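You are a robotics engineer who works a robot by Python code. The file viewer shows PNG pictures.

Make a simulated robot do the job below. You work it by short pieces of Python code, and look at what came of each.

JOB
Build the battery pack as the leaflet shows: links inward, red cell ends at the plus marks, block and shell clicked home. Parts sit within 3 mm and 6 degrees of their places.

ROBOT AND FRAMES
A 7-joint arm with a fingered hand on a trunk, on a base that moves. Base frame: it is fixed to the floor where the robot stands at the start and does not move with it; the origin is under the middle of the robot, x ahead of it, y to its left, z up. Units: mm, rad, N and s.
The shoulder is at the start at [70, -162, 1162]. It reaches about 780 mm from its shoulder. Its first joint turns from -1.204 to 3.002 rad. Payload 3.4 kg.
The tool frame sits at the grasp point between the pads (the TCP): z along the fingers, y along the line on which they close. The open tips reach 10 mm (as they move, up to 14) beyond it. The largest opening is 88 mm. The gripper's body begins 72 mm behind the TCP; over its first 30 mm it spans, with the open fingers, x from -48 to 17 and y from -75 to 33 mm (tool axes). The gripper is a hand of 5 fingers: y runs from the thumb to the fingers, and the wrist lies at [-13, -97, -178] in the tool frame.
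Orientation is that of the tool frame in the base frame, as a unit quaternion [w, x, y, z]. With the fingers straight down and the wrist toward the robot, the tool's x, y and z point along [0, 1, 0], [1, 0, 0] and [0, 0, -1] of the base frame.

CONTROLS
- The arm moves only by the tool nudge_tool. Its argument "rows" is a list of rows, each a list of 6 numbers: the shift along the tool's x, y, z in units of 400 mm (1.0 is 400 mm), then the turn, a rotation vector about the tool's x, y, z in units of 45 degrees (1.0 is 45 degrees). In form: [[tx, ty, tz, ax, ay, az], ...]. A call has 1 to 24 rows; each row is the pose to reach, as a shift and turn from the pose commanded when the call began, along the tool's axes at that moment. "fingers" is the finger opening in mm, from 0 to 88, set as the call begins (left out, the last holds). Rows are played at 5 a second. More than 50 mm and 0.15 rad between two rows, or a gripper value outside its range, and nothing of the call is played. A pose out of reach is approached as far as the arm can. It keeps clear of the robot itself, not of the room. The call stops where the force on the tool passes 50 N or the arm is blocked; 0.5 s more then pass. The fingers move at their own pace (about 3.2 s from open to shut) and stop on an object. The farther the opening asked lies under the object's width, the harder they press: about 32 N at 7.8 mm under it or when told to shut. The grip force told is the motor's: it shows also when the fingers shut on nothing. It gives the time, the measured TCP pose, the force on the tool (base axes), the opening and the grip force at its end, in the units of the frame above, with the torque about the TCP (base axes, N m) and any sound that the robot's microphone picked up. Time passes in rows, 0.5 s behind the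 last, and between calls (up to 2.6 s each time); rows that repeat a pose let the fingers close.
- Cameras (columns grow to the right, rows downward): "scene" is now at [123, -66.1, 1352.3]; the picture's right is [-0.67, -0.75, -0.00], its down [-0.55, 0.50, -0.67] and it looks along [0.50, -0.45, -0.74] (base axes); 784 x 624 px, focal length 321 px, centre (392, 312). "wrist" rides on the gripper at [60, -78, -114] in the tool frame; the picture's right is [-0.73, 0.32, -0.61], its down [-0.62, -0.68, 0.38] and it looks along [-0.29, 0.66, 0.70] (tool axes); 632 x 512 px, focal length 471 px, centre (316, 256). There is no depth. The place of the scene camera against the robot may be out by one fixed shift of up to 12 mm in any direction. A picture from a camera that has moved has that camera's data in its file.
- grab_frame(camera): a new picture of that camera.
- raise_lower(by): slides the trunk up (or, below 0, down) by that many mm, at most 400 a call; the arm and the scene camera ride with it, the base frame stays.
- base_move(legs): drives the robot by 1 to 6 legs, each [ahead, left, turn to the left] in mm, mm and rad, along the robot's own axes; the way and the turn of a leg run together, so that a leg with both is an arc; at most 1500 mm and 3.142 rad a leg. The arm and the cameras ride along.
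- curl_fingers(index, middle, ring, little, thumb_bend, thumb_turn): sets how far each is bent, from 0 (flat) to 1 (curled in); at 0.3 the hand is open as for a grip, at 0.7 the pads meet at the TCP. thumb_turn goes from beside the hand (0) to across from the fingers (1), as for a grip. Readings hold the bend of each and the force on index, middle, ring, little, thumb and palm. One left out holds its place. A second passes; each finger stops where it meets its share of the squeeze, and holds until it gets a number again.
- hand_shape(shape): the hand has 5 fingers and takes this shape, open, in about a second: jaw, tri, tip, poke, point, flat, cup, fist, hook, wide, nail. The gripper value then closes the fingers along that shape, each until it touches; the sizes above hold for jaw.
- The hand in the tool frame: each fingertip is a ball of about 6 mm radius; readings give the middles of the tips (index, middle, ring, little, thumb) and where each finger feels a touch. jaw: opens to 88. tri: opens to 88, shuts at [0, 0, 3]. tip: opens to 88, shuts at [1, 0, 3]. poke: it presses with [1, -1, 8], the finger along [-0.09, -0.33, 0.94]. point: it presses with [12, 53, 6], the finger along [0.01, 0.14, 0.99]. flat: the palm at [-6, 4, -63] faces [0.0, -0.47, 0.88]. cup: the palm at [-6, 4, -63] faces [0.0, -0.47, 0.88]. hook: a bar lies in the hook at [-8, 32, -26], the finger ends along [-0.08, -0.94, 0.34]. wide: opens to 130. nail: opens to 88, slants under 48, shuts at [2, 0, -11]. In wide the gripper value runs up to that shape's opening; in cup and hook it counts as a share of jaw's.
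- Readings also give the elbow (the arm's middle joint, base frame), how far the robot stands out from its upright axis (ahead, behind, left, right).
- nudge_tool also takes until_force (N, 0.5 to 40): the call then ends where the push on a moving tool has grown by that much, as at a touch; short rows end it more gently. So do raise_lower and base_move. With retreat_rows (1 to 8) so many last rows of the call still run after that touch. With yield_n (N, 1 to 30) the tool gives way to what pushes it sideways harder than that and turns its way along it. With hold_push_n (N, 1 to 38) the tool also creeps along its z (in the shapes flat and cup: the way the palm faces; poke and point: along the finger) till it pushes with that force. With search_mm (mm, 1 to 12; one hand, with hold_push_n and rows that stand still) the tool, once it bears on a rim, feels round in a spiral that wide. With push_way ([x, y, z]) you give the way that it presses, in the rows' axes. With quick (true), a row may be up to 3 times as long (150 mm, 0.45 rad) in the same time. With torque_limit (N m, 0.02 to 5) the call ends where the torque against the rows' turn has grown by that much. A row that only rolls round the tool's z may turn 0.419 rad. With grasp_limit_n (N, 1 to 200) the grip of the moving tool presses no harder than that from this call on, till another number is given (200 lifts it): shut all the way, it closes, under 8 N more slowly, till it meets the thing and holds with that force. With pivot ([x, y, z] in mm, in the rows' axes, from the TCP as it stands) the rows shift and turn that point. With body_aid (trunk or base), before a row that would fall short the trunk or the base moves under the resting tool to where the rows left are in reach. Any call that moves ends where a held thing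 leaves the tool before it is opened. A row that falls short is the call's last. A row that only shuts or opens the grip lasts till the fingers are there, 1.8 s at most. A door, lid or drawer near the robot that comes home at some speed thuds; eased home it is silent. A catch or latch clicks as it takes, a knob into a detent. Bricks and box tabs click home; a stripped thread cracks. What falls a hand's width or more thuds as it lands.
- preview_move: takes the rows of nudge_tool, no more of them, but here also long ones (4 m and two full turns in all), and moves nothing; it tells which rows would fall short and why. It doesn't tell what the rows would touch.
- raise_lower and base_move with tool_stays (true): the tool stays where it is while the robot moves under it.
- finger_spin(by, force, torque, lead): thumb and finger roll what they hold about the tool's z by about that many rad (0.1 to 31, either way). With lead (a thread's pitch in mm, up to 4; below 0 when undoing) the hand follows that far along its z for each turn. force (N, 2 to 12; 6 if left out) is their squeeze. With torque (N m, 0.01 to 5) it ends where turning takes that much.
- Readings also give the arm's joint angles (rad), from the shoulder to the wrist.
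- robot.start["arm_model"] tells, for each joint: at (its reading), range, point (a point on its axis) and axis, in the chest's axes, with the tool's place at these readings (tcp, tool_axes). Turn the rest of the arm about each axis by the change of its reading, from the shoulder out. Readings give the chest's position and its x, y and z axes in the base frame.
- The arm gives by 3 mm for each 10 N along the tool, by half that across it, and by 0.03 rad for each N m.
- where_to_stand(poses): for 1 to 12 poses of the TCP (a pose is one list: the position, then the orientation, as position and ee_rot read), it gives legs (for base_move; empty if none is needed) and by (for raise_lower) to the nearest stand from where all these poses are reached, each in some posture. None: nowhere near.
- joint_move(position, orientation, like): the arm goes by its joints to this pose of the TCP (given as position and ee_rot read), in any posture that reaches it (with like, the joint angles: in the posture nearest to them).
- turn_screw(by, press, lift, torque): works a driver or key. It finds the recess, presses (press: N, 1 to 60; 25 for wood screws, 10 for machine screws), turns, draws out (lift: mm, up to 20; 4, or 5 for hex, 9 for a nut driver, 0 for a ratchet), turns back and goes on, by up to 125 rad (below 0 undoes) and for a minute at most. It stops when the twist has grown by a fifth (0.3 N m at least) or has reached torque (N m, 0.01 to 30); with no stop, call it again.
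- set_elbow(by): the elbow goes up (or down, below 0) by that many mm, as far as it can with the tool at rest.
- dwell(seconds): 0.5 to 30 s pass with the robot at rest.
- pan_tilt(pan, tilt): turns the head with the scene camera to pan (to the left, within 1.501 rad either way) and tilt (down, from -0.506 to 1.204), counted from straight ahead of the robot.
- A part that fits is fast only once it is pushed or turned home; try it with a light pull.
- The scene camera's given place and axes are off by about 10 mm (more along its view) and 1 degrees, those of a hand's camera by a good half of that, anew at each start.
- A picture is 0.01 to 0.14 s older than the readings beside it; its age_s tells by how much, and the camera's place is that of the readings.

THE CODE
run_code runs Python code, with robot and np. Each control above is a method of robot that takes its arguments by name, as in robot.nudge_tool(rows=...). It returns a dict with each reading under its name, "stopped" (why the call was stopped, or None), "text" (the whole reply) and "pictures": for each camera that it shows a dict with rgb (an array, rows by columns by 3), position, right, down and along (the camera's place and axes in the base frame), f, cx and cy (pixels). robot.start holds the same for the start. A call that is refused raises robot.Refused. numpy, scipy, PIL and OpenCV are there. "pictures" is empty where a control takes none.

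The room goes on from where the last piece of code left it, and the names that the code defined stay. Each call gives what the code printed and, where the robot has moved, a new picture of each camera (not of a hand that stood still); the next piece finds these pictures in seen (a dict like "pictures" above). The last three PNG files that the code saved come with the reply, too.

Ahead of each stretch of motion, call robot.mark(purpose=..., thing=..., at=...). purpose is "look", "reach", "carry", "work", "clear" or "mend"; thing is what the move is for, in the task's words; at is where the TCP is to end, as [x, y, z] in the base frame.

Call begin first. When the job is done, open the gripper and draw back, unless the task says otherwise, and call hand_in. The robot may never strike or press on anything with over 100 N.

Request:
begin()

```text
The code runs in /workdir/runs/start0.
clock: 0.0
position: [395.0, 7.5, 1160.9]
ee_rot: [-0.001, 0.708, 0.706, 0.0]
ft_force: [0.5, 0.1, 0.4]
moment: [0.0, -0.02, 0.01]
grip_width: 87.7
finger_force: 0.1
shape: jaw
bend: [0.3, 0.3, 0.3, 0.3, 0.3, 0.97]
finger forces: [0.1, 0.1, 0.0, 0.0, 0.0, 0.0]
fingertips: [[5.0, 48.8, 1.6], [-9.1, 49.5, 2.8], [-22.9, 50.5, 0.0], [-35.7, 47.9, -15.7], [0.1, -49.8, 0.6]]
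joint angles: [2.384, 0.424, -1.737, 2.126, 1.649, -1.41, 1.686]
elbow: [275.8, -263.5, 1370.5]
trunk travel left (down, up): [-648.0, 292.0]
robot x, y, heading: [0.5, 2.6, 0.001]
stands out: [460.0, 261.0, 261.0, 324.0]
chest position: [1.5, -1.9, 1162.1]
chest axes: [[1.0, 0.0, -0.0005], [0.0, 1.0, 0.0011], [0.0005, -0.0011, 1.0]]
head pan, tilt: [-0.73, 0.838]
at 0 s; pictures: scene, wrist
```

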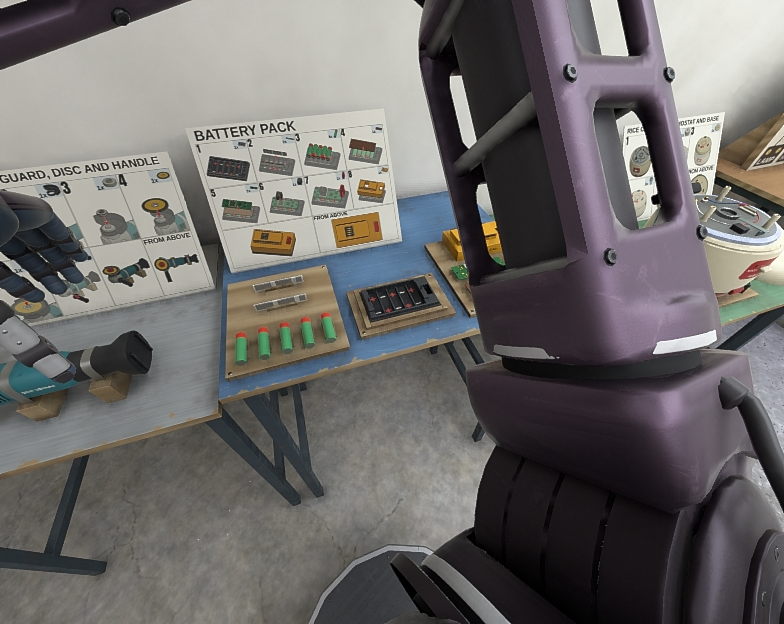

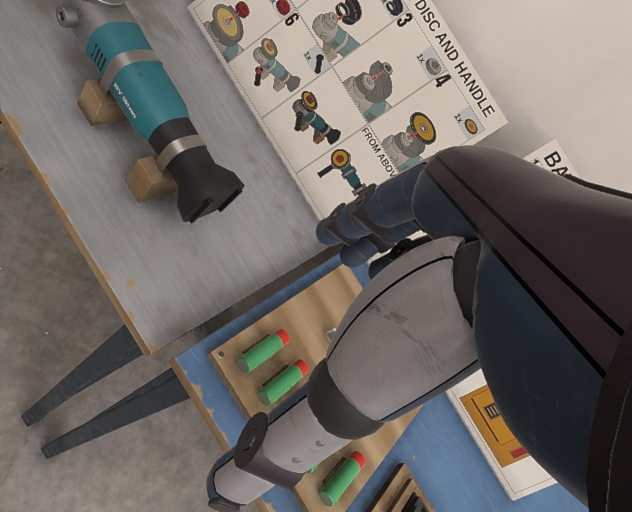

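```python
import numpy as np, cv2
from PIL import Image
s=robot.start
for k,v in s.items():
    if k not in('pictures','text'): print(k,v)
for c,p in s['pictures'].items():
    print(c,{k:(v if k!='rgb' else v.shape) for k,v in p.items()})
def crop(p,box,sc,name):
    im=Image.fromarray(p['rgb']).crop(box)
    im=im.resize((int(im.width*sc),int(im.height*sc)),Image.LANCZOS); im.save(name)
crop(s['pictures']['scene'],(180,100,410,280),5,'a.png')
crop(s['pictures']['scene'],(210,210,510,400),4,'b.png')
print([m for m in dir(robot) if not m.startswith('_')])
```

```text
stopped None
clock 0.0
position [395.0, 7.5, 1160.9]
ee_rot [-0.001, 0.708, 0.706, 0.0]
ft_force [0.5, 0.1, 0.4]
moment [0.0, -0.02, 0.01]
grip_width 87.7
finger_force 0.1
shape jaw
bend [0.3, 0.3, 0.3, 0.3, 0.3, 0.97]
finger forces [0.1, 0.1, 0.0, 0.0, 0.0, 0.0]
fingertips [[5.0, 48.8, 1.6], [-9.1, 49.5, 2.8], [-22.9, 50.5, 0.0], [-35.7, 47.9, -15.7], [0.1, -49.8, 0.6]]
joint angles [2.384, 0.424, -1.737, 2.126, 1.649, -1.41, 1.686]
elbow [275.8, -263.5, 1370.5]
trunk travel left (down, up) [-648.0, 292.0]
robot x, y, heading [0.5, 2.6, 0.001]
stands out [460.0, 261.0, 261.0, 324.0]
chest position [1.5, -1.9, 1162.1]
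chest axes [[1.0, 0.0, -0.0005], [0.0, 1.0, 0.0011], [0.0005, -0.0011, 1.0]]
head pan, tilt [-0.73, 0.838]
arm_model {'at': [2.3836, 0.42324, -1.73625, 2.12651, 1.64969, -1.40953, 1.68634], 'range': [[-1.15192, 2.96706], [-0.40143, 2.56563], [-2.56563, 2.56563], [0.03491, 2.51327], [-2.86234, 2.86234], [-1.41372, 1.41372], [-3.00197, 3.00197]], 'point': [[69.4, -93.8, 0.1], [69.4, -160.3, 0.2], [127.5, -198.3, 61.7], [274.3, -261.4, 210.2], [296.1, -175.8, 212.5], [297.4, -1.8, 177.6], [330.6, -1.8, 133.7]], 'axis': [[0.0, -1.0, 0.0011], [0.7265, -0.0008, -0.6871], [0.6265, -0.41, 0.6629], [-0.6702, 0.1509, 0.7267], [0.0076, 0.9804, -0.1966], [0.7927, 0.114, 0.5989], [0.6029, -0.0008, -0.7978]], 'slides': [False, False, False, False, False, False, False], 'tcp': [394.6, 10.7, -0.1], 'tool_axes': [[0.0016, 1.0, 0.0002], [1.0, -0.0016, 0.0014], [0.0014, 0.0002, -1.0]]}
scene {'position': array([ 123. ,  -66.1, 1352.3]), 'right': array([-6.662e-01, -7.457e-01, -5.000e-04]), 'down': array([-0.5545,  0.4959, -0.6683]), 'along': array([ 0.4986, -0.445 , -0.7439]), 'f': 320.7, 'cx': 392.0, 'cy': 312.0, 'age_s': 0.053, 'rgb': (624, 784, 3)}
wrist {'position': array([ 318.3,   66.5, 1275. ]), 'right': array([ 0.3204, -0.7286,  0.6054]), 'down': array([-0.6831, -0.6205, -0.3852]), 'along': array([ 0.6562, -0.2901, -0.6965]), 'f': 470.7, 'cx': 316.0, 'cy': 256.0, 'age_s': 0.037, 'rgb': (512, 632, 3)}
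['Refused', 'start']
at 0 s; pictures: a.png, b.png
```

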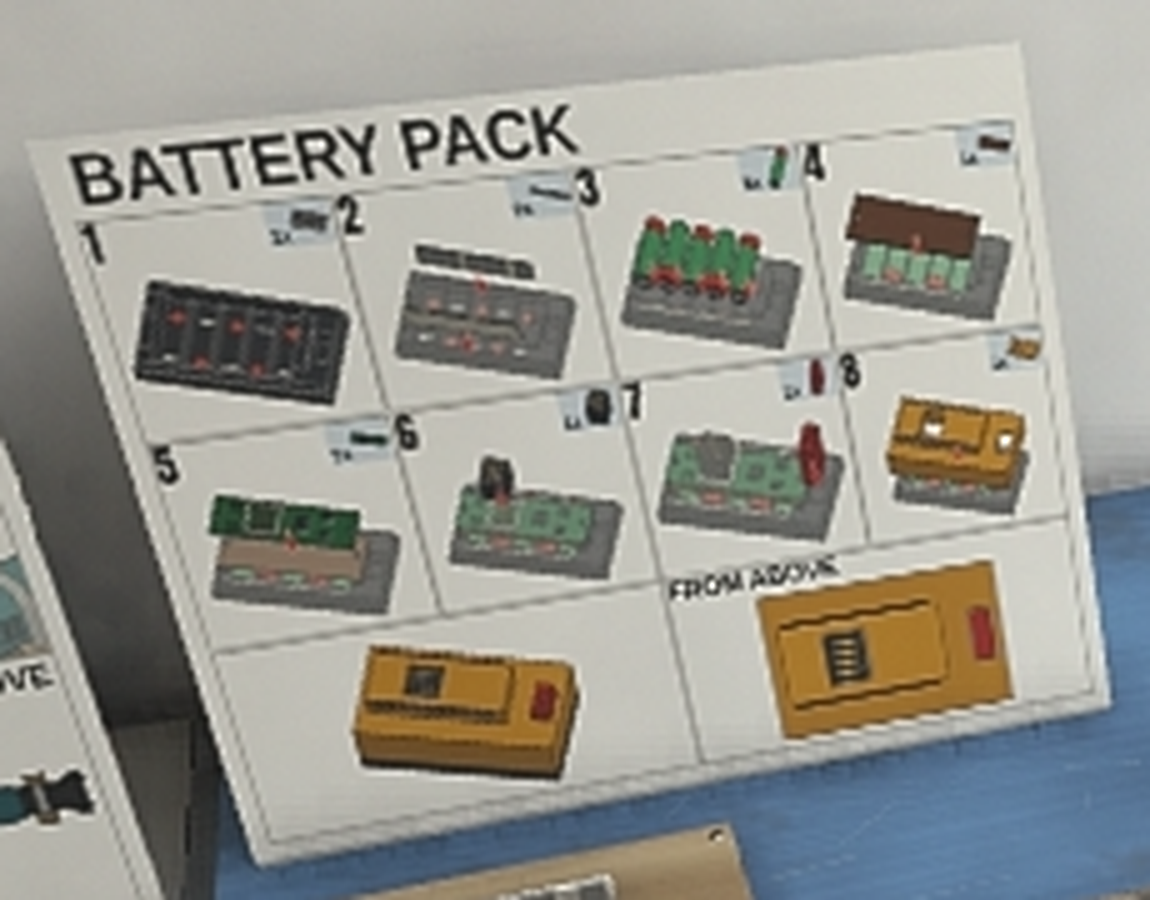

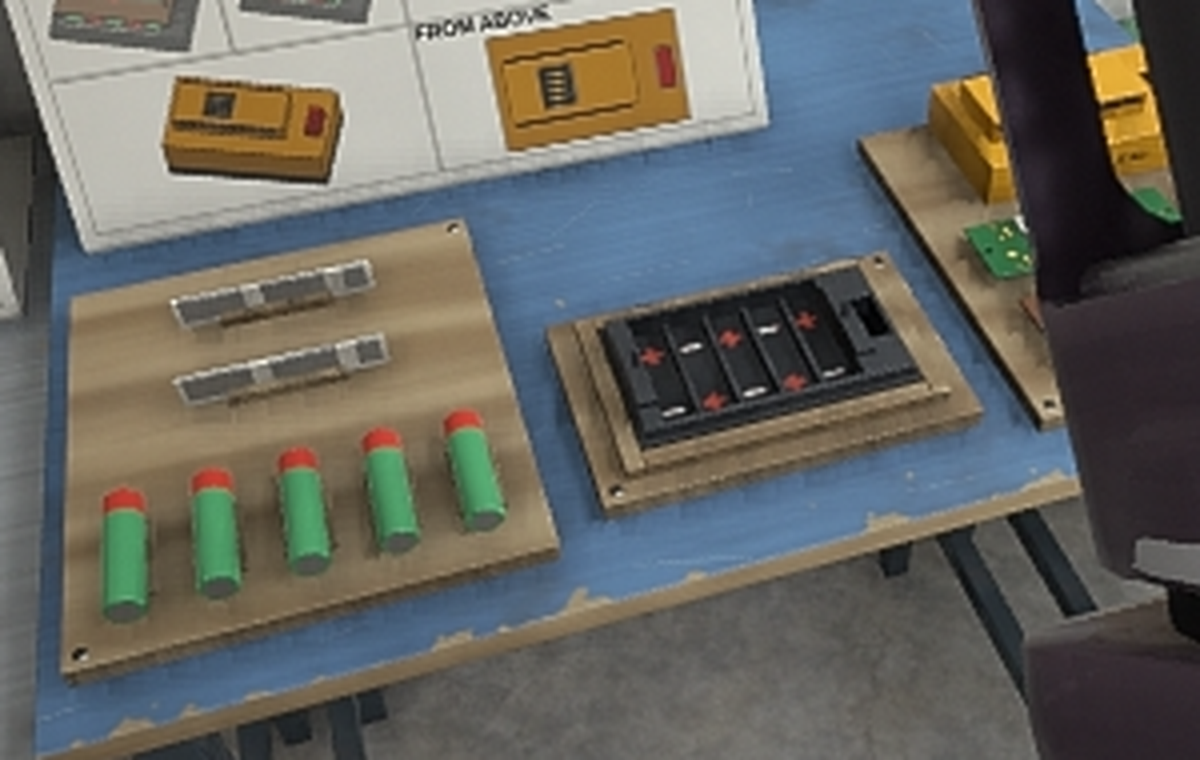

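```python
from scipy.spatial.transform import Rotation as Rot
np.set_printoptions(precision=2,suppress=True,linewidth=160)
def ray(p,u,v):
    d=np.array(p['along'])+np.array(p['right'])*(u-p['cx'])/p['f']+np.array(p['down'])*(v-p['cy'])/p['f']
    return np.array(p['position'],float),d/np.linalg.norm(d)
def onz(p,u,v,z):
    o,d=ray(p,u,v); return o+d*(z-o[2])/d[2]
def tri(*obs):
    A=np.zeros((3,3));b=np.zeros(3);R=[]
    for p,u,v in obs:
        o,d=ray(p,u,v);M=np.eye(3)-np.outer(d,d);A+=M;b+=M@o;R.append((M,o))
    x=np.linalg.solve(A,b)
    return x,[round(float(np.linalg.norm(M@(x-o))),1) for M,o in R]
def proj(p,X):
    d=np.array(X,float)-p['position']
    z=d@p['along']
    return np.stack([p['cx']+p['f']*(d@p['right'])/z,p['cy']+p['f']*(d@p['down'])/z],-1)
S0=s['pictures']['scene'];W0=s['pictures']['wrist']
print(tri((S0,241,335),(W0,283,337)))
print(tri((S0,263,330),(W0,302,367)))
print(tri((S0,230,373.5),(W0,221,354)))
print(tri((S0,219,400),(W0,174,359)))
print(tri((S0,217,411),(W0,150,349)))
```

```text
(array([562.88, -97.81, 897.97]), [3.0, 3.0])
(array([ 551.72, -133.  ,  892.95]), [3.2, 3.2])
(array([513.24, -51.65, 885.28]), [0.2, 0.2])
(array([488.25, -18.55, 873.83]), [1.0, 1.0])
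(array([501.43,  -3.27, 832.27]), [0.2, 0.2])
at 0 s; pictures: none, as the robot has not moved
```

```python
for n,uv,z in [('edgeL',(219,399),870),('edgeR',(478,329),870),('tray',(398,301),890),('leafL',(232,273),870),('leafR',(401,241),870),('shell',(470,245),900),('boardR corner',(470,316),875),('boardR corner2',(425,245),875),('strip',(279,302),890),('cell5',(328,327),890),('otherEdge',(0,466),832),('otherEdge',(217,411),832),('leg',(292,502),0),('leg',(320,495),0),('leg',(478,438),0),('leg',(100,567),0),('base',(390,546),250)]:
    print(n,onz(S0,*uv,z))
a=onz(S0,219,399,870);b=onz(S0,478,329,870);d=b-a;print(np.arctan2(d[1],d[0])+np.pi/2)
```

```text
edgeL [491.95 -18.24 870.  ]
edgeR [ 302.78 -448.92  870.  ]
tray [ 446.91 -371.29  890.  ]
leafL [ 777.16 -163.14  870.  ]
leafR [ 610.73 -532.02  870.  ]
shell [ 461.56 -612.37  900.  ]
boardR corner [ 332.13 -459.55  875.  ]
boardR corner2 [ 554.15 -559.99  875.  ]
strip [ 603.04 -192.54  890.  ]
cell5 [ 484.23 -228.93  890.  ]
otherEdge [634.71 278.39 832.  ]
otherEdge [501.45  -3.11 832.  ]
leg [571.3   30.39   0.  ]
leg [521.74 -59.62   0.  ]
leg [ 260.15 -670.82    0.  ]
leg [827.64 600.35   0.  ]
base [ 210.86 -136.38  250.  ]
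-0.41385625697928874
at 0 s; pictures: none, as the robot has not moved
```

```python
from scipy.optimize import least_squares
AM=s['arm_model'];q0=np.array(AM['at']);RNG=np.array(AM['range']);PT=np.array(AM['point']);AX=np.array(AM['axis']);AX/=np.linalg.norm(AX,axis=1)[:,None]
T0=np.array(AM['tcp']);R0=np.array(AM['tool_axes']).T
def rod(a,t):
    K=np.array([[0,-a[2],a[1]],[a[2],0,-a[0]],[-a[1],a[0],0]]);return np.eye(3)+np.sin(t)*K+(1-np.cos(t))*K@K
def fk(q,full=False):
    R=np.eye(3);t=np.zeros(3);P=[];A=[]
    for i in range(7):
        P.append(R@PT[i]+t);A.append(R@AX[i])
        Ri=rod(AX[i],q[i]-q0[i]);ti=PT[i]-Ri@PT[i]
        t=R@ti+t;R=R@Ri
    if full: return R@T0+t,R@R0,np.array(P),np.array(A)
    return R@T0+t,R@R0
def ik(p,R,qi,it=60,marg=0.05):
    q=np.array(qi,float)
    for k in range(it):
        x,Rx,P,A=fk(q,True)
        e=np.r_[(p-x)/300,Rot.from_matrix(R@Rx.T).as_rotvec()]
        if np.linalg.norm(e)<1e-3: return q,True
        J=np.vstack([np.cross(A,x-P).T/300,A.T])
        act=np.ones(7,bool)
        for _ in range(3):
            Ja=J*act
            dq=Ja.T@np.linalg.solve(Ja@Ja.T+1e-3*np.eye(6),e)
            bad=((q<=RNG[:,0]+marg+1e-6)&(dq<0))|((q>=RNG[:,1]-marg-1e-6)&(dq>0))
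            if not bad.any():break
            act&=~bad
        dq*=min(1,0.4/max(1e-9,np.abs(dq).max()))
        q=np.clip(q+dq,RNG[:,0]+marg,RNG[:,1]-marg)
    return q,False
def Rdown(yaw):
    y=np.array([np.cos(yaw),np.sin(yaw),0]);z=np.array([0,0,-1.]);return np.stack([np.cross(y,z),y,z],1)
def yawrange(p):
    q,ok=ik(np.array(p,float),Rdown(0),q0,200)
    if not ok: return None
    out=[]
    for sg in(-1,1):
        qq=q.copy();a=0
        while a<260:
            q2,ok=ik(np.array(p,float),Rdown(np.radians(sg*(a+10))),qq)
            if not ok:break
            qq=q2;a+=10
        out.append(sg*a)
    return out
import time;t=time.time()
for dz in(-270,-370,-470,-550):
    print('dz',dz)
    for x in(350,420,490,560):
        print(x,[yawrange([x,y,dz]) for y in(200,100,0,-100,-200,-350)])
print(time.time()-t)
```

```text
dz -270
350 [None, [-30, 200], [-30, 0], None, None, [-40, 120]]
420 [[0, 150], [-40, 170], [-80, 190], [-60, 190], [-50, 160], [-50, 110]]
490 [[-10, 120], [-50, 140], [-80, 140], [-90, 140], [-90, 130], [-90, 90]]
560 [[-10, 80], [-40, 110], [-70, 120], [-80, 110], [-90, 100], [-100, 70]]
dz -370
350 [None, [-10, 200], None, None, [-10, 260], [-60, 200]]
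420 [[0, 140], [-40, 170], [-60, 200], [-50, 230], [-70, 220], [-120, 130]]
490 [[-10, 100], [-40, 130], [-80, 140], [-100, 150], [-120, 140], [-120, 90]]
560 [None, [-40, 90], [-70, 100], [-90, 110], [-100, 100], [-110, 60]]
dz -470
350 [None, [-20, 190], [0, 260], [0, 260], [-20, 260], [-100, 260]]
420 [[-10, 110], [-40, 140], [-70, 180], [-60, 260], [-80, 260], [-150, 110]]
490 [None, [-40, 100], [-80, 120], [-110, 130], [-130, 110], [-130, 70]]
560 [None, [-20, 60], [-60, 80], [-80, 80], [-90, 70], [-90, 30]]
dz -550
350 [[0, 110], [-30, 150], [-50, 260], [-40, 260], [-60, 60], [-120, 20]]
420 [None, [-40, 110], [-90, 130], [-90, 140], [-110, 130], [-140, 70]]
490 [None, [-20, 70], [-60, 80], [-80, 90], [-100, 70], [-100, 30]]
560 [None, None, [-20, 40], [-40, 40], [-60, 30], None]
4.923050165176392
at 0 s; pictures: none, as the robot has not moved
```

```python
TH=-0.414
U=np.array([np.cos(TH),np.sin(TH),0]);V=np.array([-np.sin(TH),np.cos(TH),0]);Z=np.array([0,0,1.])
RT=np.stack([U,V,Z],1)
def B(p): return RT@np.array(p,float)
def Tt(p): return RT.T@np.array(p,float)
d=B([165,-70,0]);h=TH/2
leg=rod(Z,-h)@d/(np.sin(h)/h)
print(leg)
robot.mark(purpose='reach',thing='battery pack station',at=B([560,-62,1161]).tolist())
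r=robot.base_move(legs=[[float(leg[0]),float(leg[1]),TH]])
print(r['text'])
LOG=[r]
r=robot.pan_tilt(pan=-0.2,tilt=0.85)
LOG.append(r)
print(r['text'])
```

```text
[ 148.15 -103.15    0.  ]
clock: 2.0
position: [491.2, -279.3, 1160.8]
ee_rot: [-0.001, 0.836, 0.549, 0.001]
ft_force: [-1.0, 0.6, 0.4]
moment: [0.0, 0.0, 0.03]
grip_width: 87.7
finger_force: 0.0
shape: jaw
bend: [0.3, 0.3, 0.3, 0.3, 0.3, 0.97]
finger forces: [0.0, 0.0, 0.1, 0.1, 0.0, 0.0]
fingertips: [[5.0, 48.8, 1.6], [-9.1, 49.5, 2.8], [-22.9, 50.5, 0.0], [-35.7, 47.9, -15.7], [0.1, -49.8, 0.6]]
joint angles: [2.382, 0.424, -1.737, 2.126, 1.649, -1.408, 1.686]
elbow: [272.2, -480.0, 1370.4]
trunk travel left (down, up): [-648.0, 292.0]
robot x, y, heading: [125.8, -127.6, -0.407]
stands out: [460.0, 261.0, 261.0, 325.0]
chest position: [123.2, -131.5, 1162.4]
chest axes: [[0.9186, -0.3953, -0.001], [0.3953, 0.9186, 0.0016], [0.0002, -0.0019, 1.0]]
head pan, tilt: [-0.73, 0.838]
clock: 3.4
position: [490.4, -277.9, 1161.6]
ee_rot: [-0.001, 0.836, 0.549, 0.001]
ft_force: [0.7, -0.2, -0.2]
moment: [0.0, -0.02, 0.01]
grip_width: 87.7
finger_force: 0.1
shape: jaw
bend: [0.3, 0.3, 0.3, 0.3, 0.3, 0.97]
finger forces: [0.1, 0.0, 0.0, 0.1, 0.0, 0.0]
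fingertips: [[5.0, 48.8, 1.6], [-9.1, 49.5, 2.8], [-22.9, 50.5, 0.0], [-35.7, 47.9, -15.7], [0.1, -49.8, 0.6]]
joint angles: [2.382, 0.424, -1.737, 2.126, 1.649, -1.408, 1.686]
elbow: [272.2, -480.0, 1370.4]
trunk travel left (down, up): [-648.0, 292.0]
robot x, y, heading: [126.0, -127.7, -0.407]
stands out: [460.0, 261.0, 261.0, 324.0]
chest position: [123.1, -130.3, 1161.6]
chest axes: [[0.9185, -0.3953, -0.0005], [0.3953, 0.9185, 0.0011], [0.0, -0.0012, 1.0]]
head pan, tilt: [-0.201, 0.848]
at 3 s; pictures: scene, wrist
```

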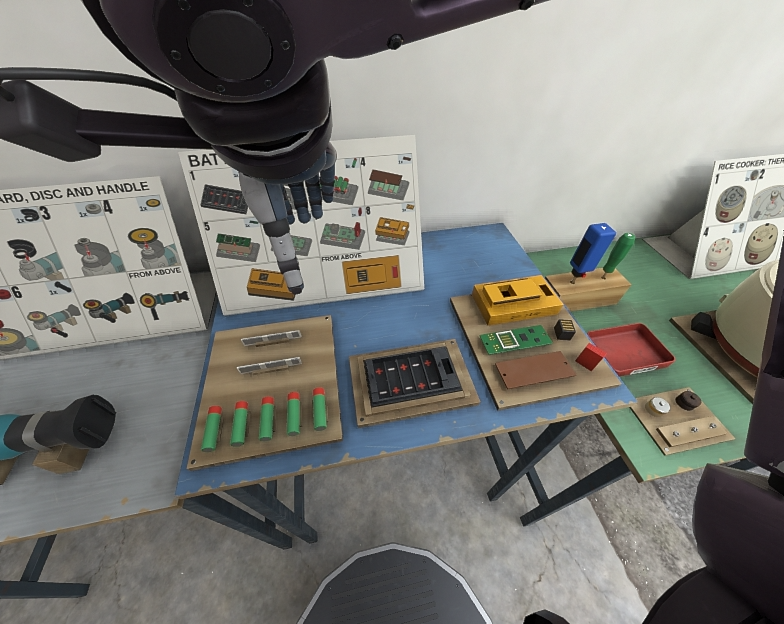

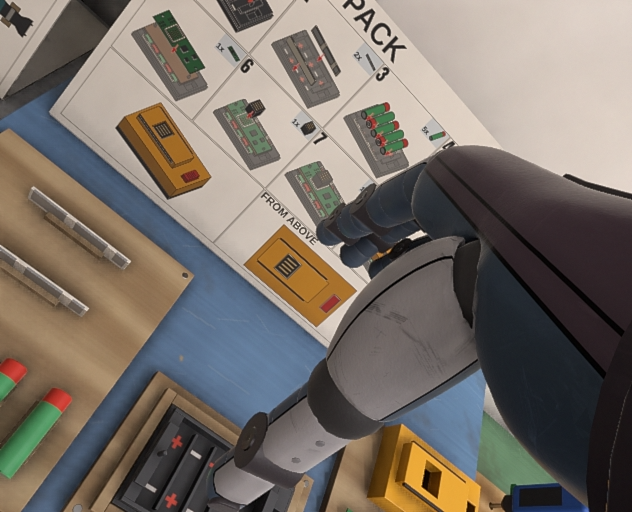

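```python
import pickle
SN={}
def snap(cam,name=None,n=4):
    acc=None;ps=[]
    for i in range(n):
        r=robot.grab_frame(camera=cam);p=r['pictures'][cam]
        acc=p['rgb'].astype(float) if acc is None else acc+p['rgb']
    p=dict(p);p['rgb']=np.clip(acc/n+.5,0,255).astype(np.uint8)
    p['r']={k:v for k,v in r.items() if k not in('pictures',)}
    p['last']={k:v for k,v in LOG[-1].items() if k not in('pictures',)}
    if name: SN[name]=p
    return p
S1=snap('scene','S1',6);W1=snap('wrist','W1',6)
print(W1['r'])
print({k:v for k,v in W1.items() if k not in('rgb','r','last')})
crop(S1,(440,265,630,420),6,'a.png')
crop(S1,(180,305,490,475),4.5,'b.png')
# leaflet rectified from wrist
im=Image.fromarray(W1['rgb']).resize((632*4,512*4),Image.LANCZOS).rotate(42,center=(1000,600),resample=Image.BICUBIC).crop((200,0,1800,1250));im.save('c.png')
```

```text
{'stopped': None, 'text': 'taken', 'taken': ''}
{'position': array([ 441.8, -194.1, 1275.4]), 'right': array([ 0.01, -0.8 ,  0.6 ]), 'down': array([-0.87, -0.3 , -0.39]), 'along': array([ 0.49, -0.52, -0.7 ]), 'f': 470.7, 'cx': 316.0, 'cy': 256.0, 'age_s': 0.037}
at 3 s; pictures: a.png, b.png, c.png
```

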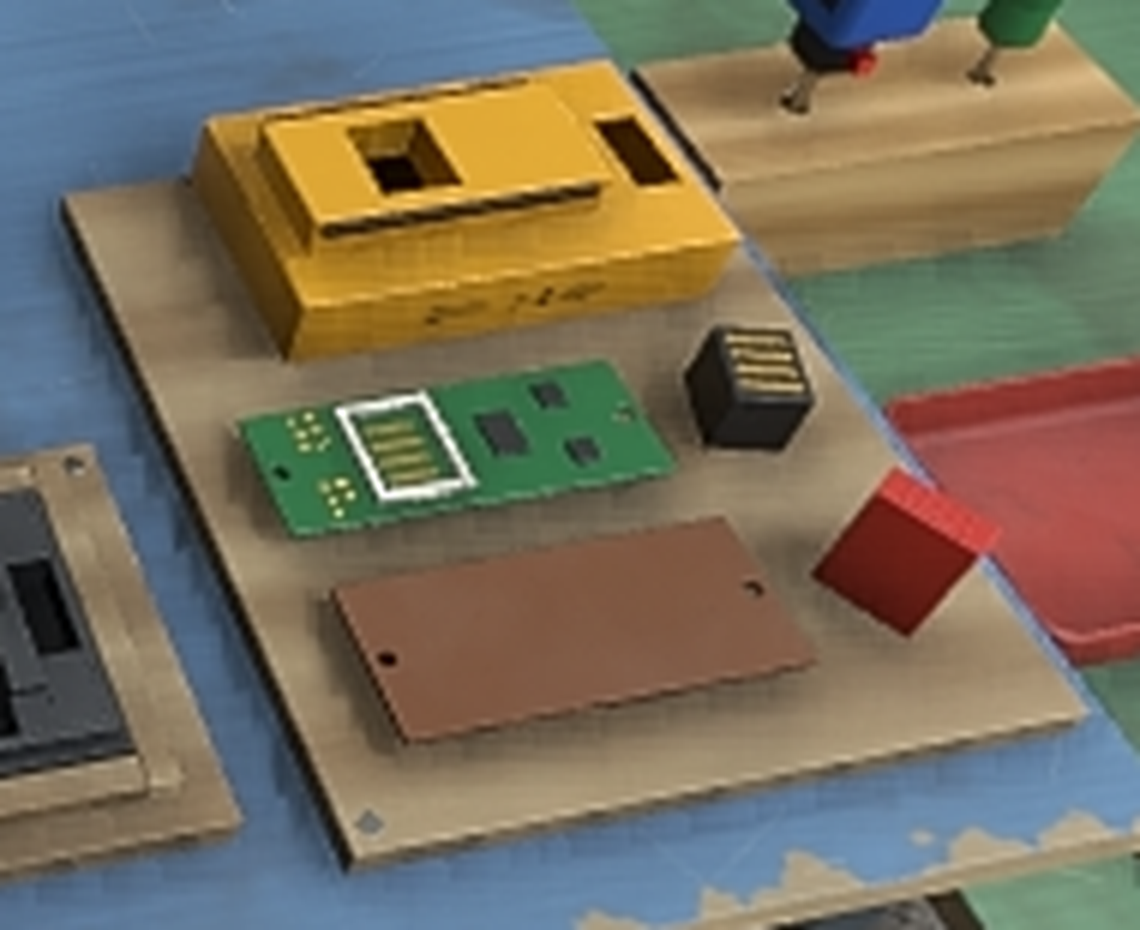

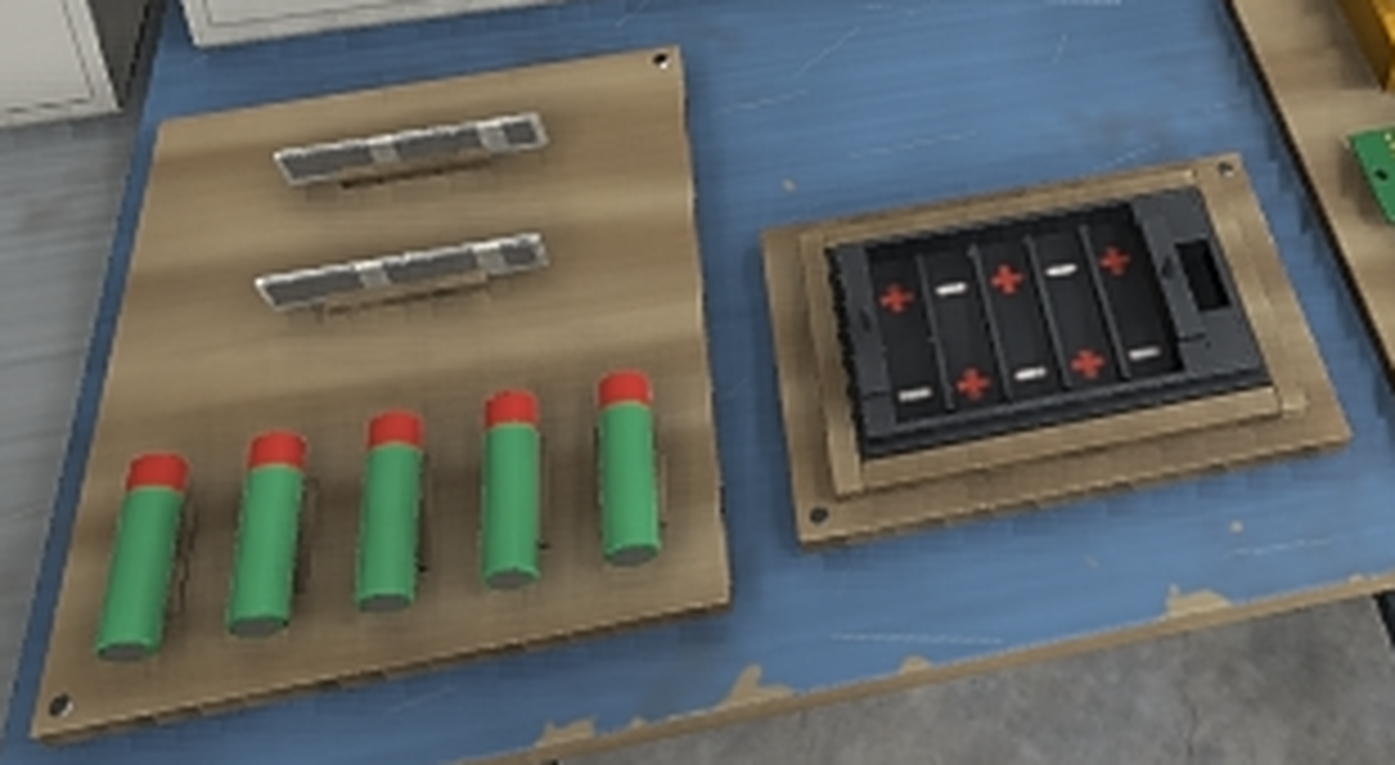

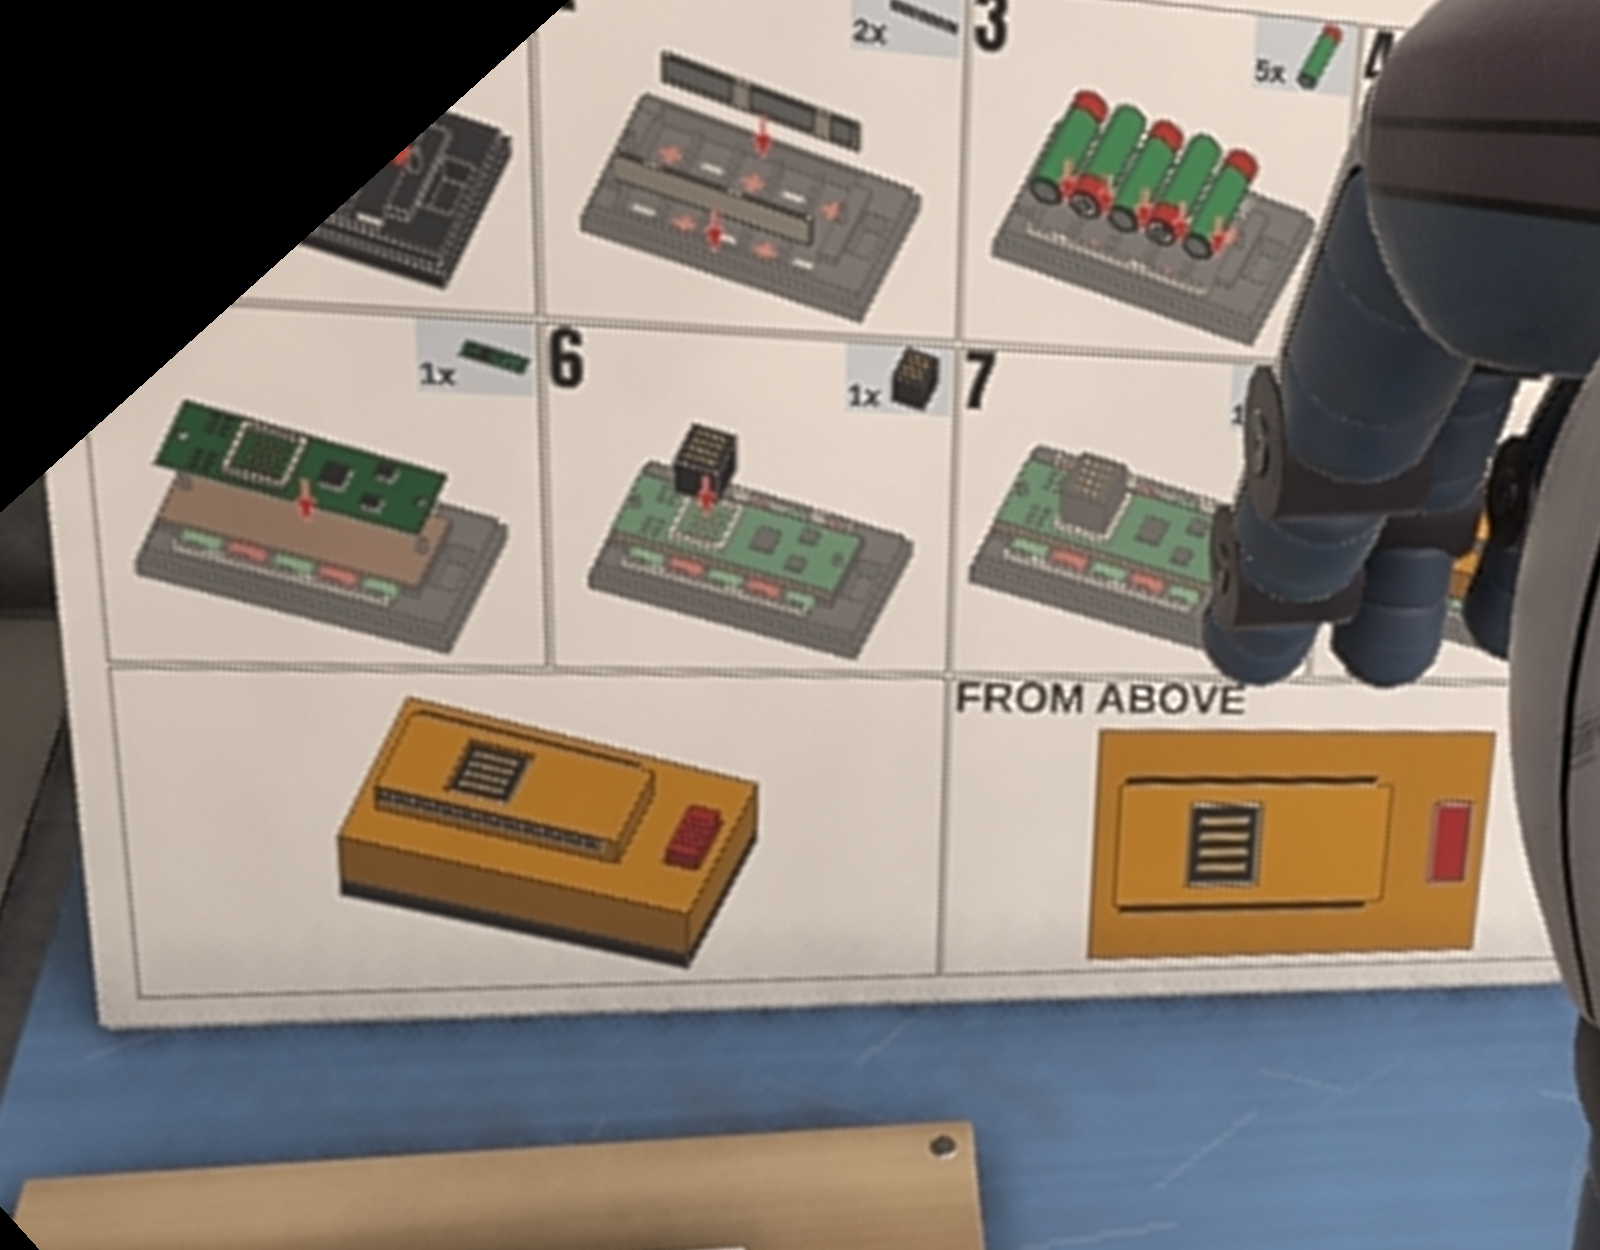

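```python
from PIL import ImageDraw
def ortho(p,z,ur,vr,sc=4,name=None,grid=20,pf=None):
    pf=pf or proj
    us=np.arange(ur[1],ur[0],-1/sc);vs=np.arange(vr[1],vr[0],-1/sc)
    uu,vv=np.meshgrid(us,vs,indexing='ij')
    X=np.stack([uu,vv,np.full_like(uu,z)],-1)@RT.T
    m=pf(p,X).astype(np.float32)
    im=cv2.remap(p['rgb'],m[...,0]-.5,m[...,1]-.5,cv2.INTER_CUBIC)
    I=Image.fromarray(im);D=ImageDraw.Draw(I)
    if grid:
        for u in range(int(np.ceil(ur[0]/grid))*grid,int(ur[1]),grid):
            y=(ur[1]-u)*sc;D.text((0,y-5),str(u),fill=(255,255,0))
            for v in range(int(np.ceil(vr[0]/grid))*grid,int(vr[1]),grid):
                x=(vr[1]-v)*sc;D.line([x-2,y,x+2,y],fill=(0,255,255));D.line([x,y-2,x,y+2],fill=(0,255,255))
        for v in range(int(np.ceil(vr[0]/grid))*grid,int(vr[1]),grid):
            D.text(((vr[1]-v)*sc-10,0),str(v),fill=(255,255,0))
    if name:I.save(name)
    return I
def gcrop(p,box,sc,name=None,step=20,gam=1.0,pts=None):
    a=p['rgb']
    if gam!=1: a=(255*(a/255.)**gam).astype(np.uint8)
    im=Image.fromarray(a).crop(box);im=im.resize((int(im.width*sc),int(im.height*sc)),Image.BICUBIC)
    D=ImageDraw.Draw(im)
    if step:
      for x in range(int(np.ceil(box[0]/step))*step,box[2],step):
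        D.text(((x-box[0])*sc-8,0),str(x),fill=(255,255,0))
        for y in range(int(np.ceil(box[1]/step))*step,box[3],step):
            X=(x-box[0])*sc;Y=(y-box[1])*sc;D.line([X-2,Y,X+2,Y],fill=(0,255,255));D.line([X,Y-2,X,Y+2],fill=(0,255,255))
      for y in range(int(np.ceil(box[1]/step))*step,box[3],step):D.text((0,(y-box[1])*sc-5),str(y),fill=(255,255,0))
    if pts is not None:
        for x,y in pts:
            X=(x-box[0])*sc;Y=(y-box[1])*sc;D.ellipse([X-3,Y-3,X+3,Y+3],outline=(255,0,255))
    if name: im.save(name)
    return im
gcrop(W1,(0,160,210,330),6,'a.png')
gcrop(W1,(0,345,320,512),4.5,'b.png',gam=0.7)
ortho(S1,882,(450,760),(-520,200),2,'c.png')
for n,a,b in [('screw',(326.7,318.5),(185.5,275.5)),('plus1',(379.2,371.3),(177,442)),('plus3',(403.7,367),(172,501))]:
    x,e=tri((S1,*a),(W1,*b));print(n,Tt(x),e)
```

```text
screw [710.91 -44.36 898.24] [2.4, 2.4]
plus1 [ 595.97 -122.32  872.83] [1.5, 1.5]
plus3 [ 557.09 -142.36  919.66] [16.0, 16.0]
at 3 s; pictures: a.png, b.png, c.png
```

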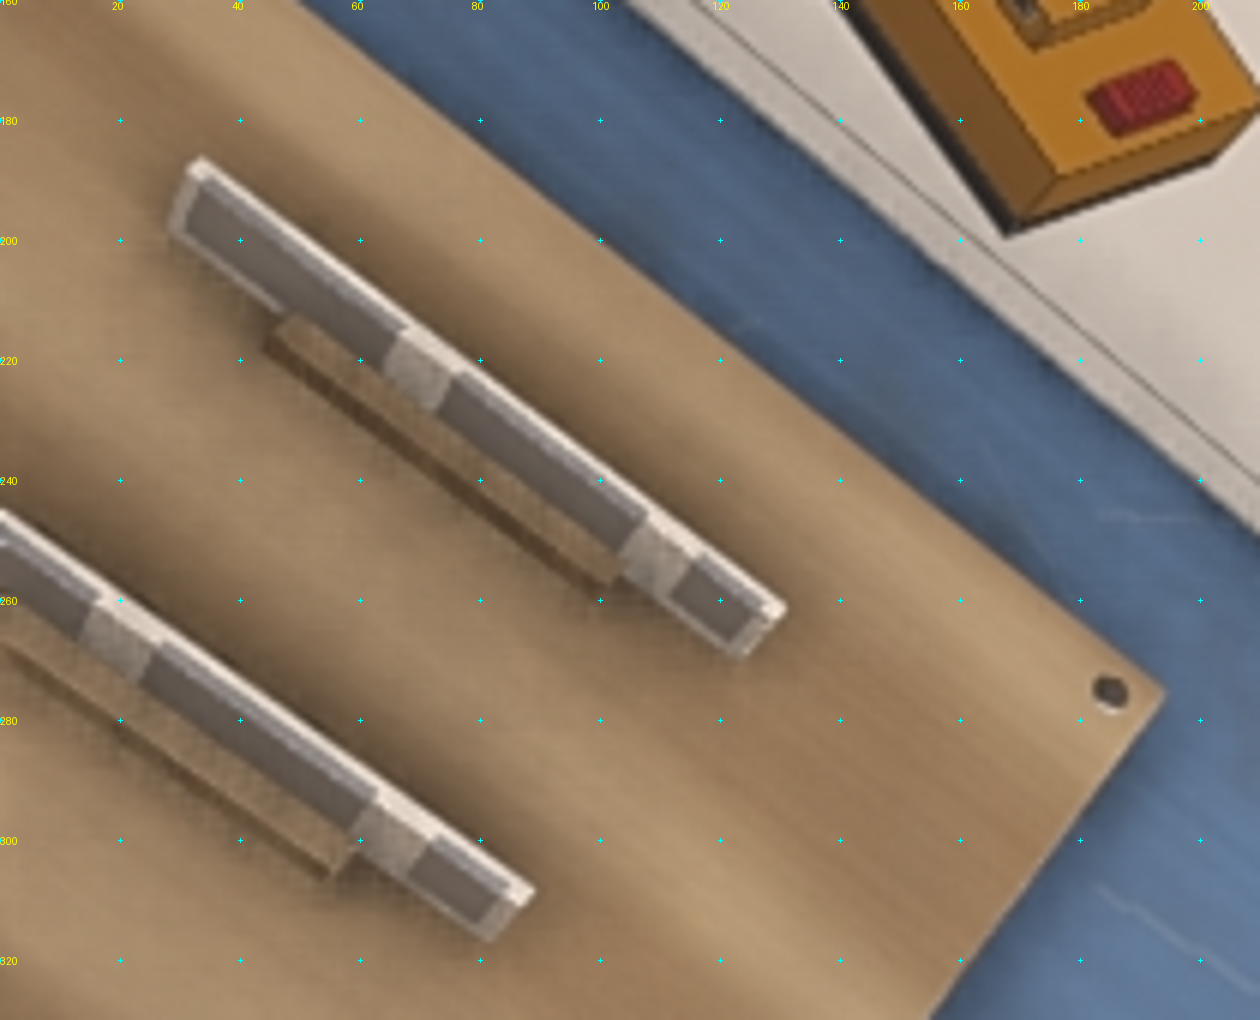

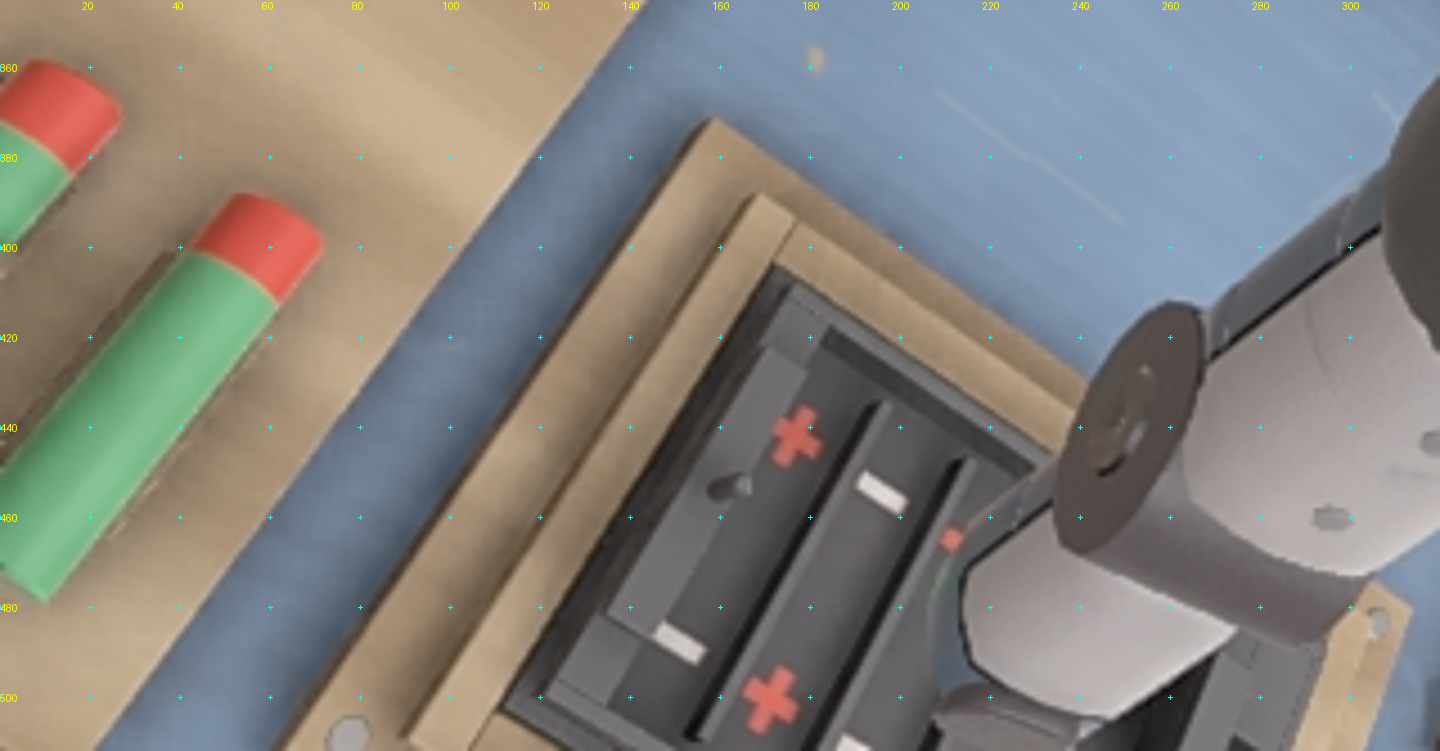

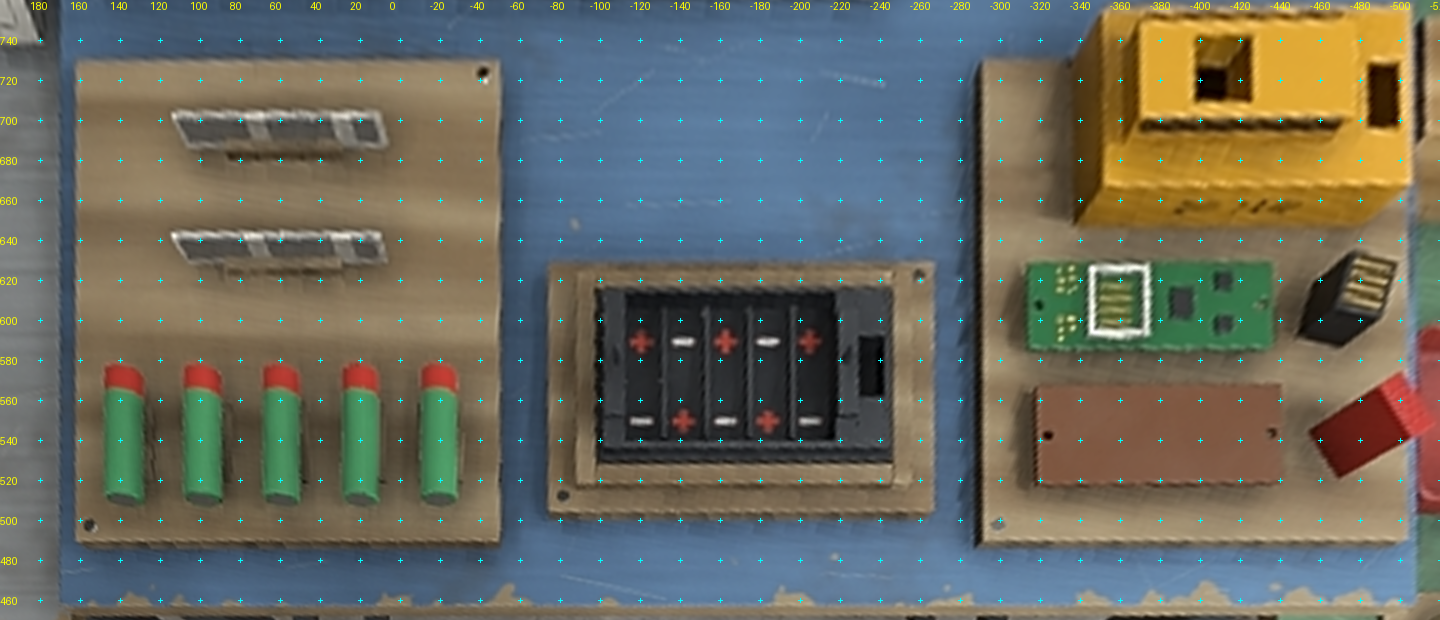

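```python
def chest(r): return np.array(r['chest position']),np.array(r['chest axes']).T
cp,cR=chest(LOG[-1])
def Ryaw(deg): return RT@Rdown(np.radians(deg))
rng=np.random.default_rng(0)
def sols(p,yaw,up,n=25):
    out=[]
    pc=cR.T@(B(p)-cp-[0,0,up]);Rc=cR.T@Ryaw(yaw)
    for i in range(n):
        qi=q0+rng.normal(0,.7,7) if i%2 else rng.uniform(RNG[:,0],RNG[:,1])
        q,ok=ik(pc,Rc,np.clip(qi,RNG[:,0]+.05,RNG[:,1]-.05),50,0.01)
        if ok: out.append(q)
    return out
def marg(q): return min((q-RNG[:,0]).min(),(RNG[:,1]-q).min())
for nm,p,yaw in [('strip far',(688,58,900),0),('near180',(537,-163,905),180),('near180 hi',(537,-163,960),180),('cell5 -90',(540,-20,895),-90),('cell4 -90',(540,20,895),-90),('cell1 90',(540,137,895),90),('tray90',(570,-163,900),90),('tray-90',(570,-184,900),-90),('tray-90 hi',(570,-142,950),-90),('shell',(690,-410,910),0)]:
    for up in(0,100,180):
        o=sols(p,yaw,up)
        if o:
            q=max(o,key=marg);print(nm,up,len(o),round(marg(q),2),q,fk(q,True)[2][3].round())
        else: print(nm,up,None)
```

```text
strip far 0 16 0.3 [ 1.8  -0.1  -2.17  1.5   1.13 -1.05  1.86] [ 370. -105.   53.]
strip far 100 16 0.32 [ 1.44 -0.08 -2.09  1.33  0.82 -1.1   1.82] [ 371. -110.  -54.]
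strip far 180 19 0.26 [ 1.22 -0.15 -2.12  1.06  0.69 -0.98  1.79] [ 349.  -91. -117.]
near180 0 8 0.1 [ 1.97  0.33 -2.47  1.74 -0.6   1.21  0.75] [ 353. -244.   95.]
near180 100 7 0.15 [ 1.56  0.42 -2.22  1.58  2.17 -1.27 -2.26] [ 361. -264.  -20.]
near180 180 6 0.13 [ 1.45  0.25 -2.43  1.35  2.32 -1.1  -2.46] [ 369. -220.  -56.]
near180 hi 0 13 0.11 [ 2.11  0.34 -2.46  1.77  2.62 -1.3  -2.4 ] [ 336. -248.  134.]
near180 hi 100 9 0.19 [ 1.79  0.38 -2.36  1.68 -0.77  1.22  0.83] [ 361. -256.   45.]
near180 hi 180 9 0.17 [ 1.5   0.39 -2.23  1.52  2.16 -1.24 -2.29] [ 362. -258.  -37.]
cell5 -90 0 1 0.01 [ 1.96 -0.31 -2.3   1.64 -1.08  1.4   0.02] [343. -46.  92.]
cell5 -90 100 4 0.01 [ 1.63 -0.33 -2.38  1.46 -1.3   1.4   0.08] [356. -42.  -3.]
cell5 -90 180 3 0.01 [ 1.36 -0.34 -2.44  1.22 -1.45  1.4   0.04] [343. -39. -81.]
cell4 -90 0 None
cell4 -90 100 None
cell4 -90 180 None
cell1 90 0 16 0.46 [ 1.46  0.06 -1.75  1.68  1.37 -0.76  0.11] [ 377. -151.  -40.]
cell1 90 100 19 0.45 [ 0.98  0.05 -1.5   1.5   1.08 -0.92 -0.16] [ 329. -149. -170.]
cell1 90 180 18 0.4 [ 0.91  0.   -1.64  1.26  1.14 -0.7  -0.31] [ 313. -132. -190.]
tray90 0 14 0.51 [ 1.64  0.94 -1.97  2.    1.92 -0.71 -0.76] [ 272. -395.    3.]
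tray90 100 16 0.6 [ 1.04  0.9  -1.51  1.83 -1.51  0.81  2.31] [ 255. -386. -106.]
tray90 180 16 0.81 [ 1.03  0.8  -1.73  1.61  1.75 -0.6  -1.04] [ 269. -362. -125.]
tray-90 0 3 0.1 [ 2.03  0.14 -2.47  1.98 -1.38  1.32 -0.03] [ 356. -185.  117.]
tray-90 100 2 0.01 [ 1.67  0.19 -2.4   1.82 -1.65  1.4   0.06] [ 377. -199.    9.]
tray-90 180 2 0.04 [ 1.43  0.16 -2.41  1.6  -1.78  1.37  0.03] [ 372. -189.  -63.]
tray-90 hi 0 14 0.04 [ 2.25 -0.08 -2.52  1.94  2.08 -1.2   2.96] [ 322. -120.  176.]
tray-90 hi 100 None
tray-90 hi 180 1 0.01 [ 1.57  0.05 -2.39  1.66 -1.62  1.4   0.06] [ 379. -158.  -22.]
shell 0 23 0.64 [ 1.57  1.27 -1.83  1.74  1.11 -0.77  0.7 ] [ 188. -447.   -7.]
shell 100 21 0.8 [ 1.26  1.17 -1.76  1.59  0.89 -0.57  0.85] [ 207. -434.  -50.]
shell 180 22 0.95 [ 0.9   1.04 -1.49  1.37  0.78 -0.47  0.81] [ 212. -413. -110.]
at 3 s; pictures: none, as the robot has not moved
```

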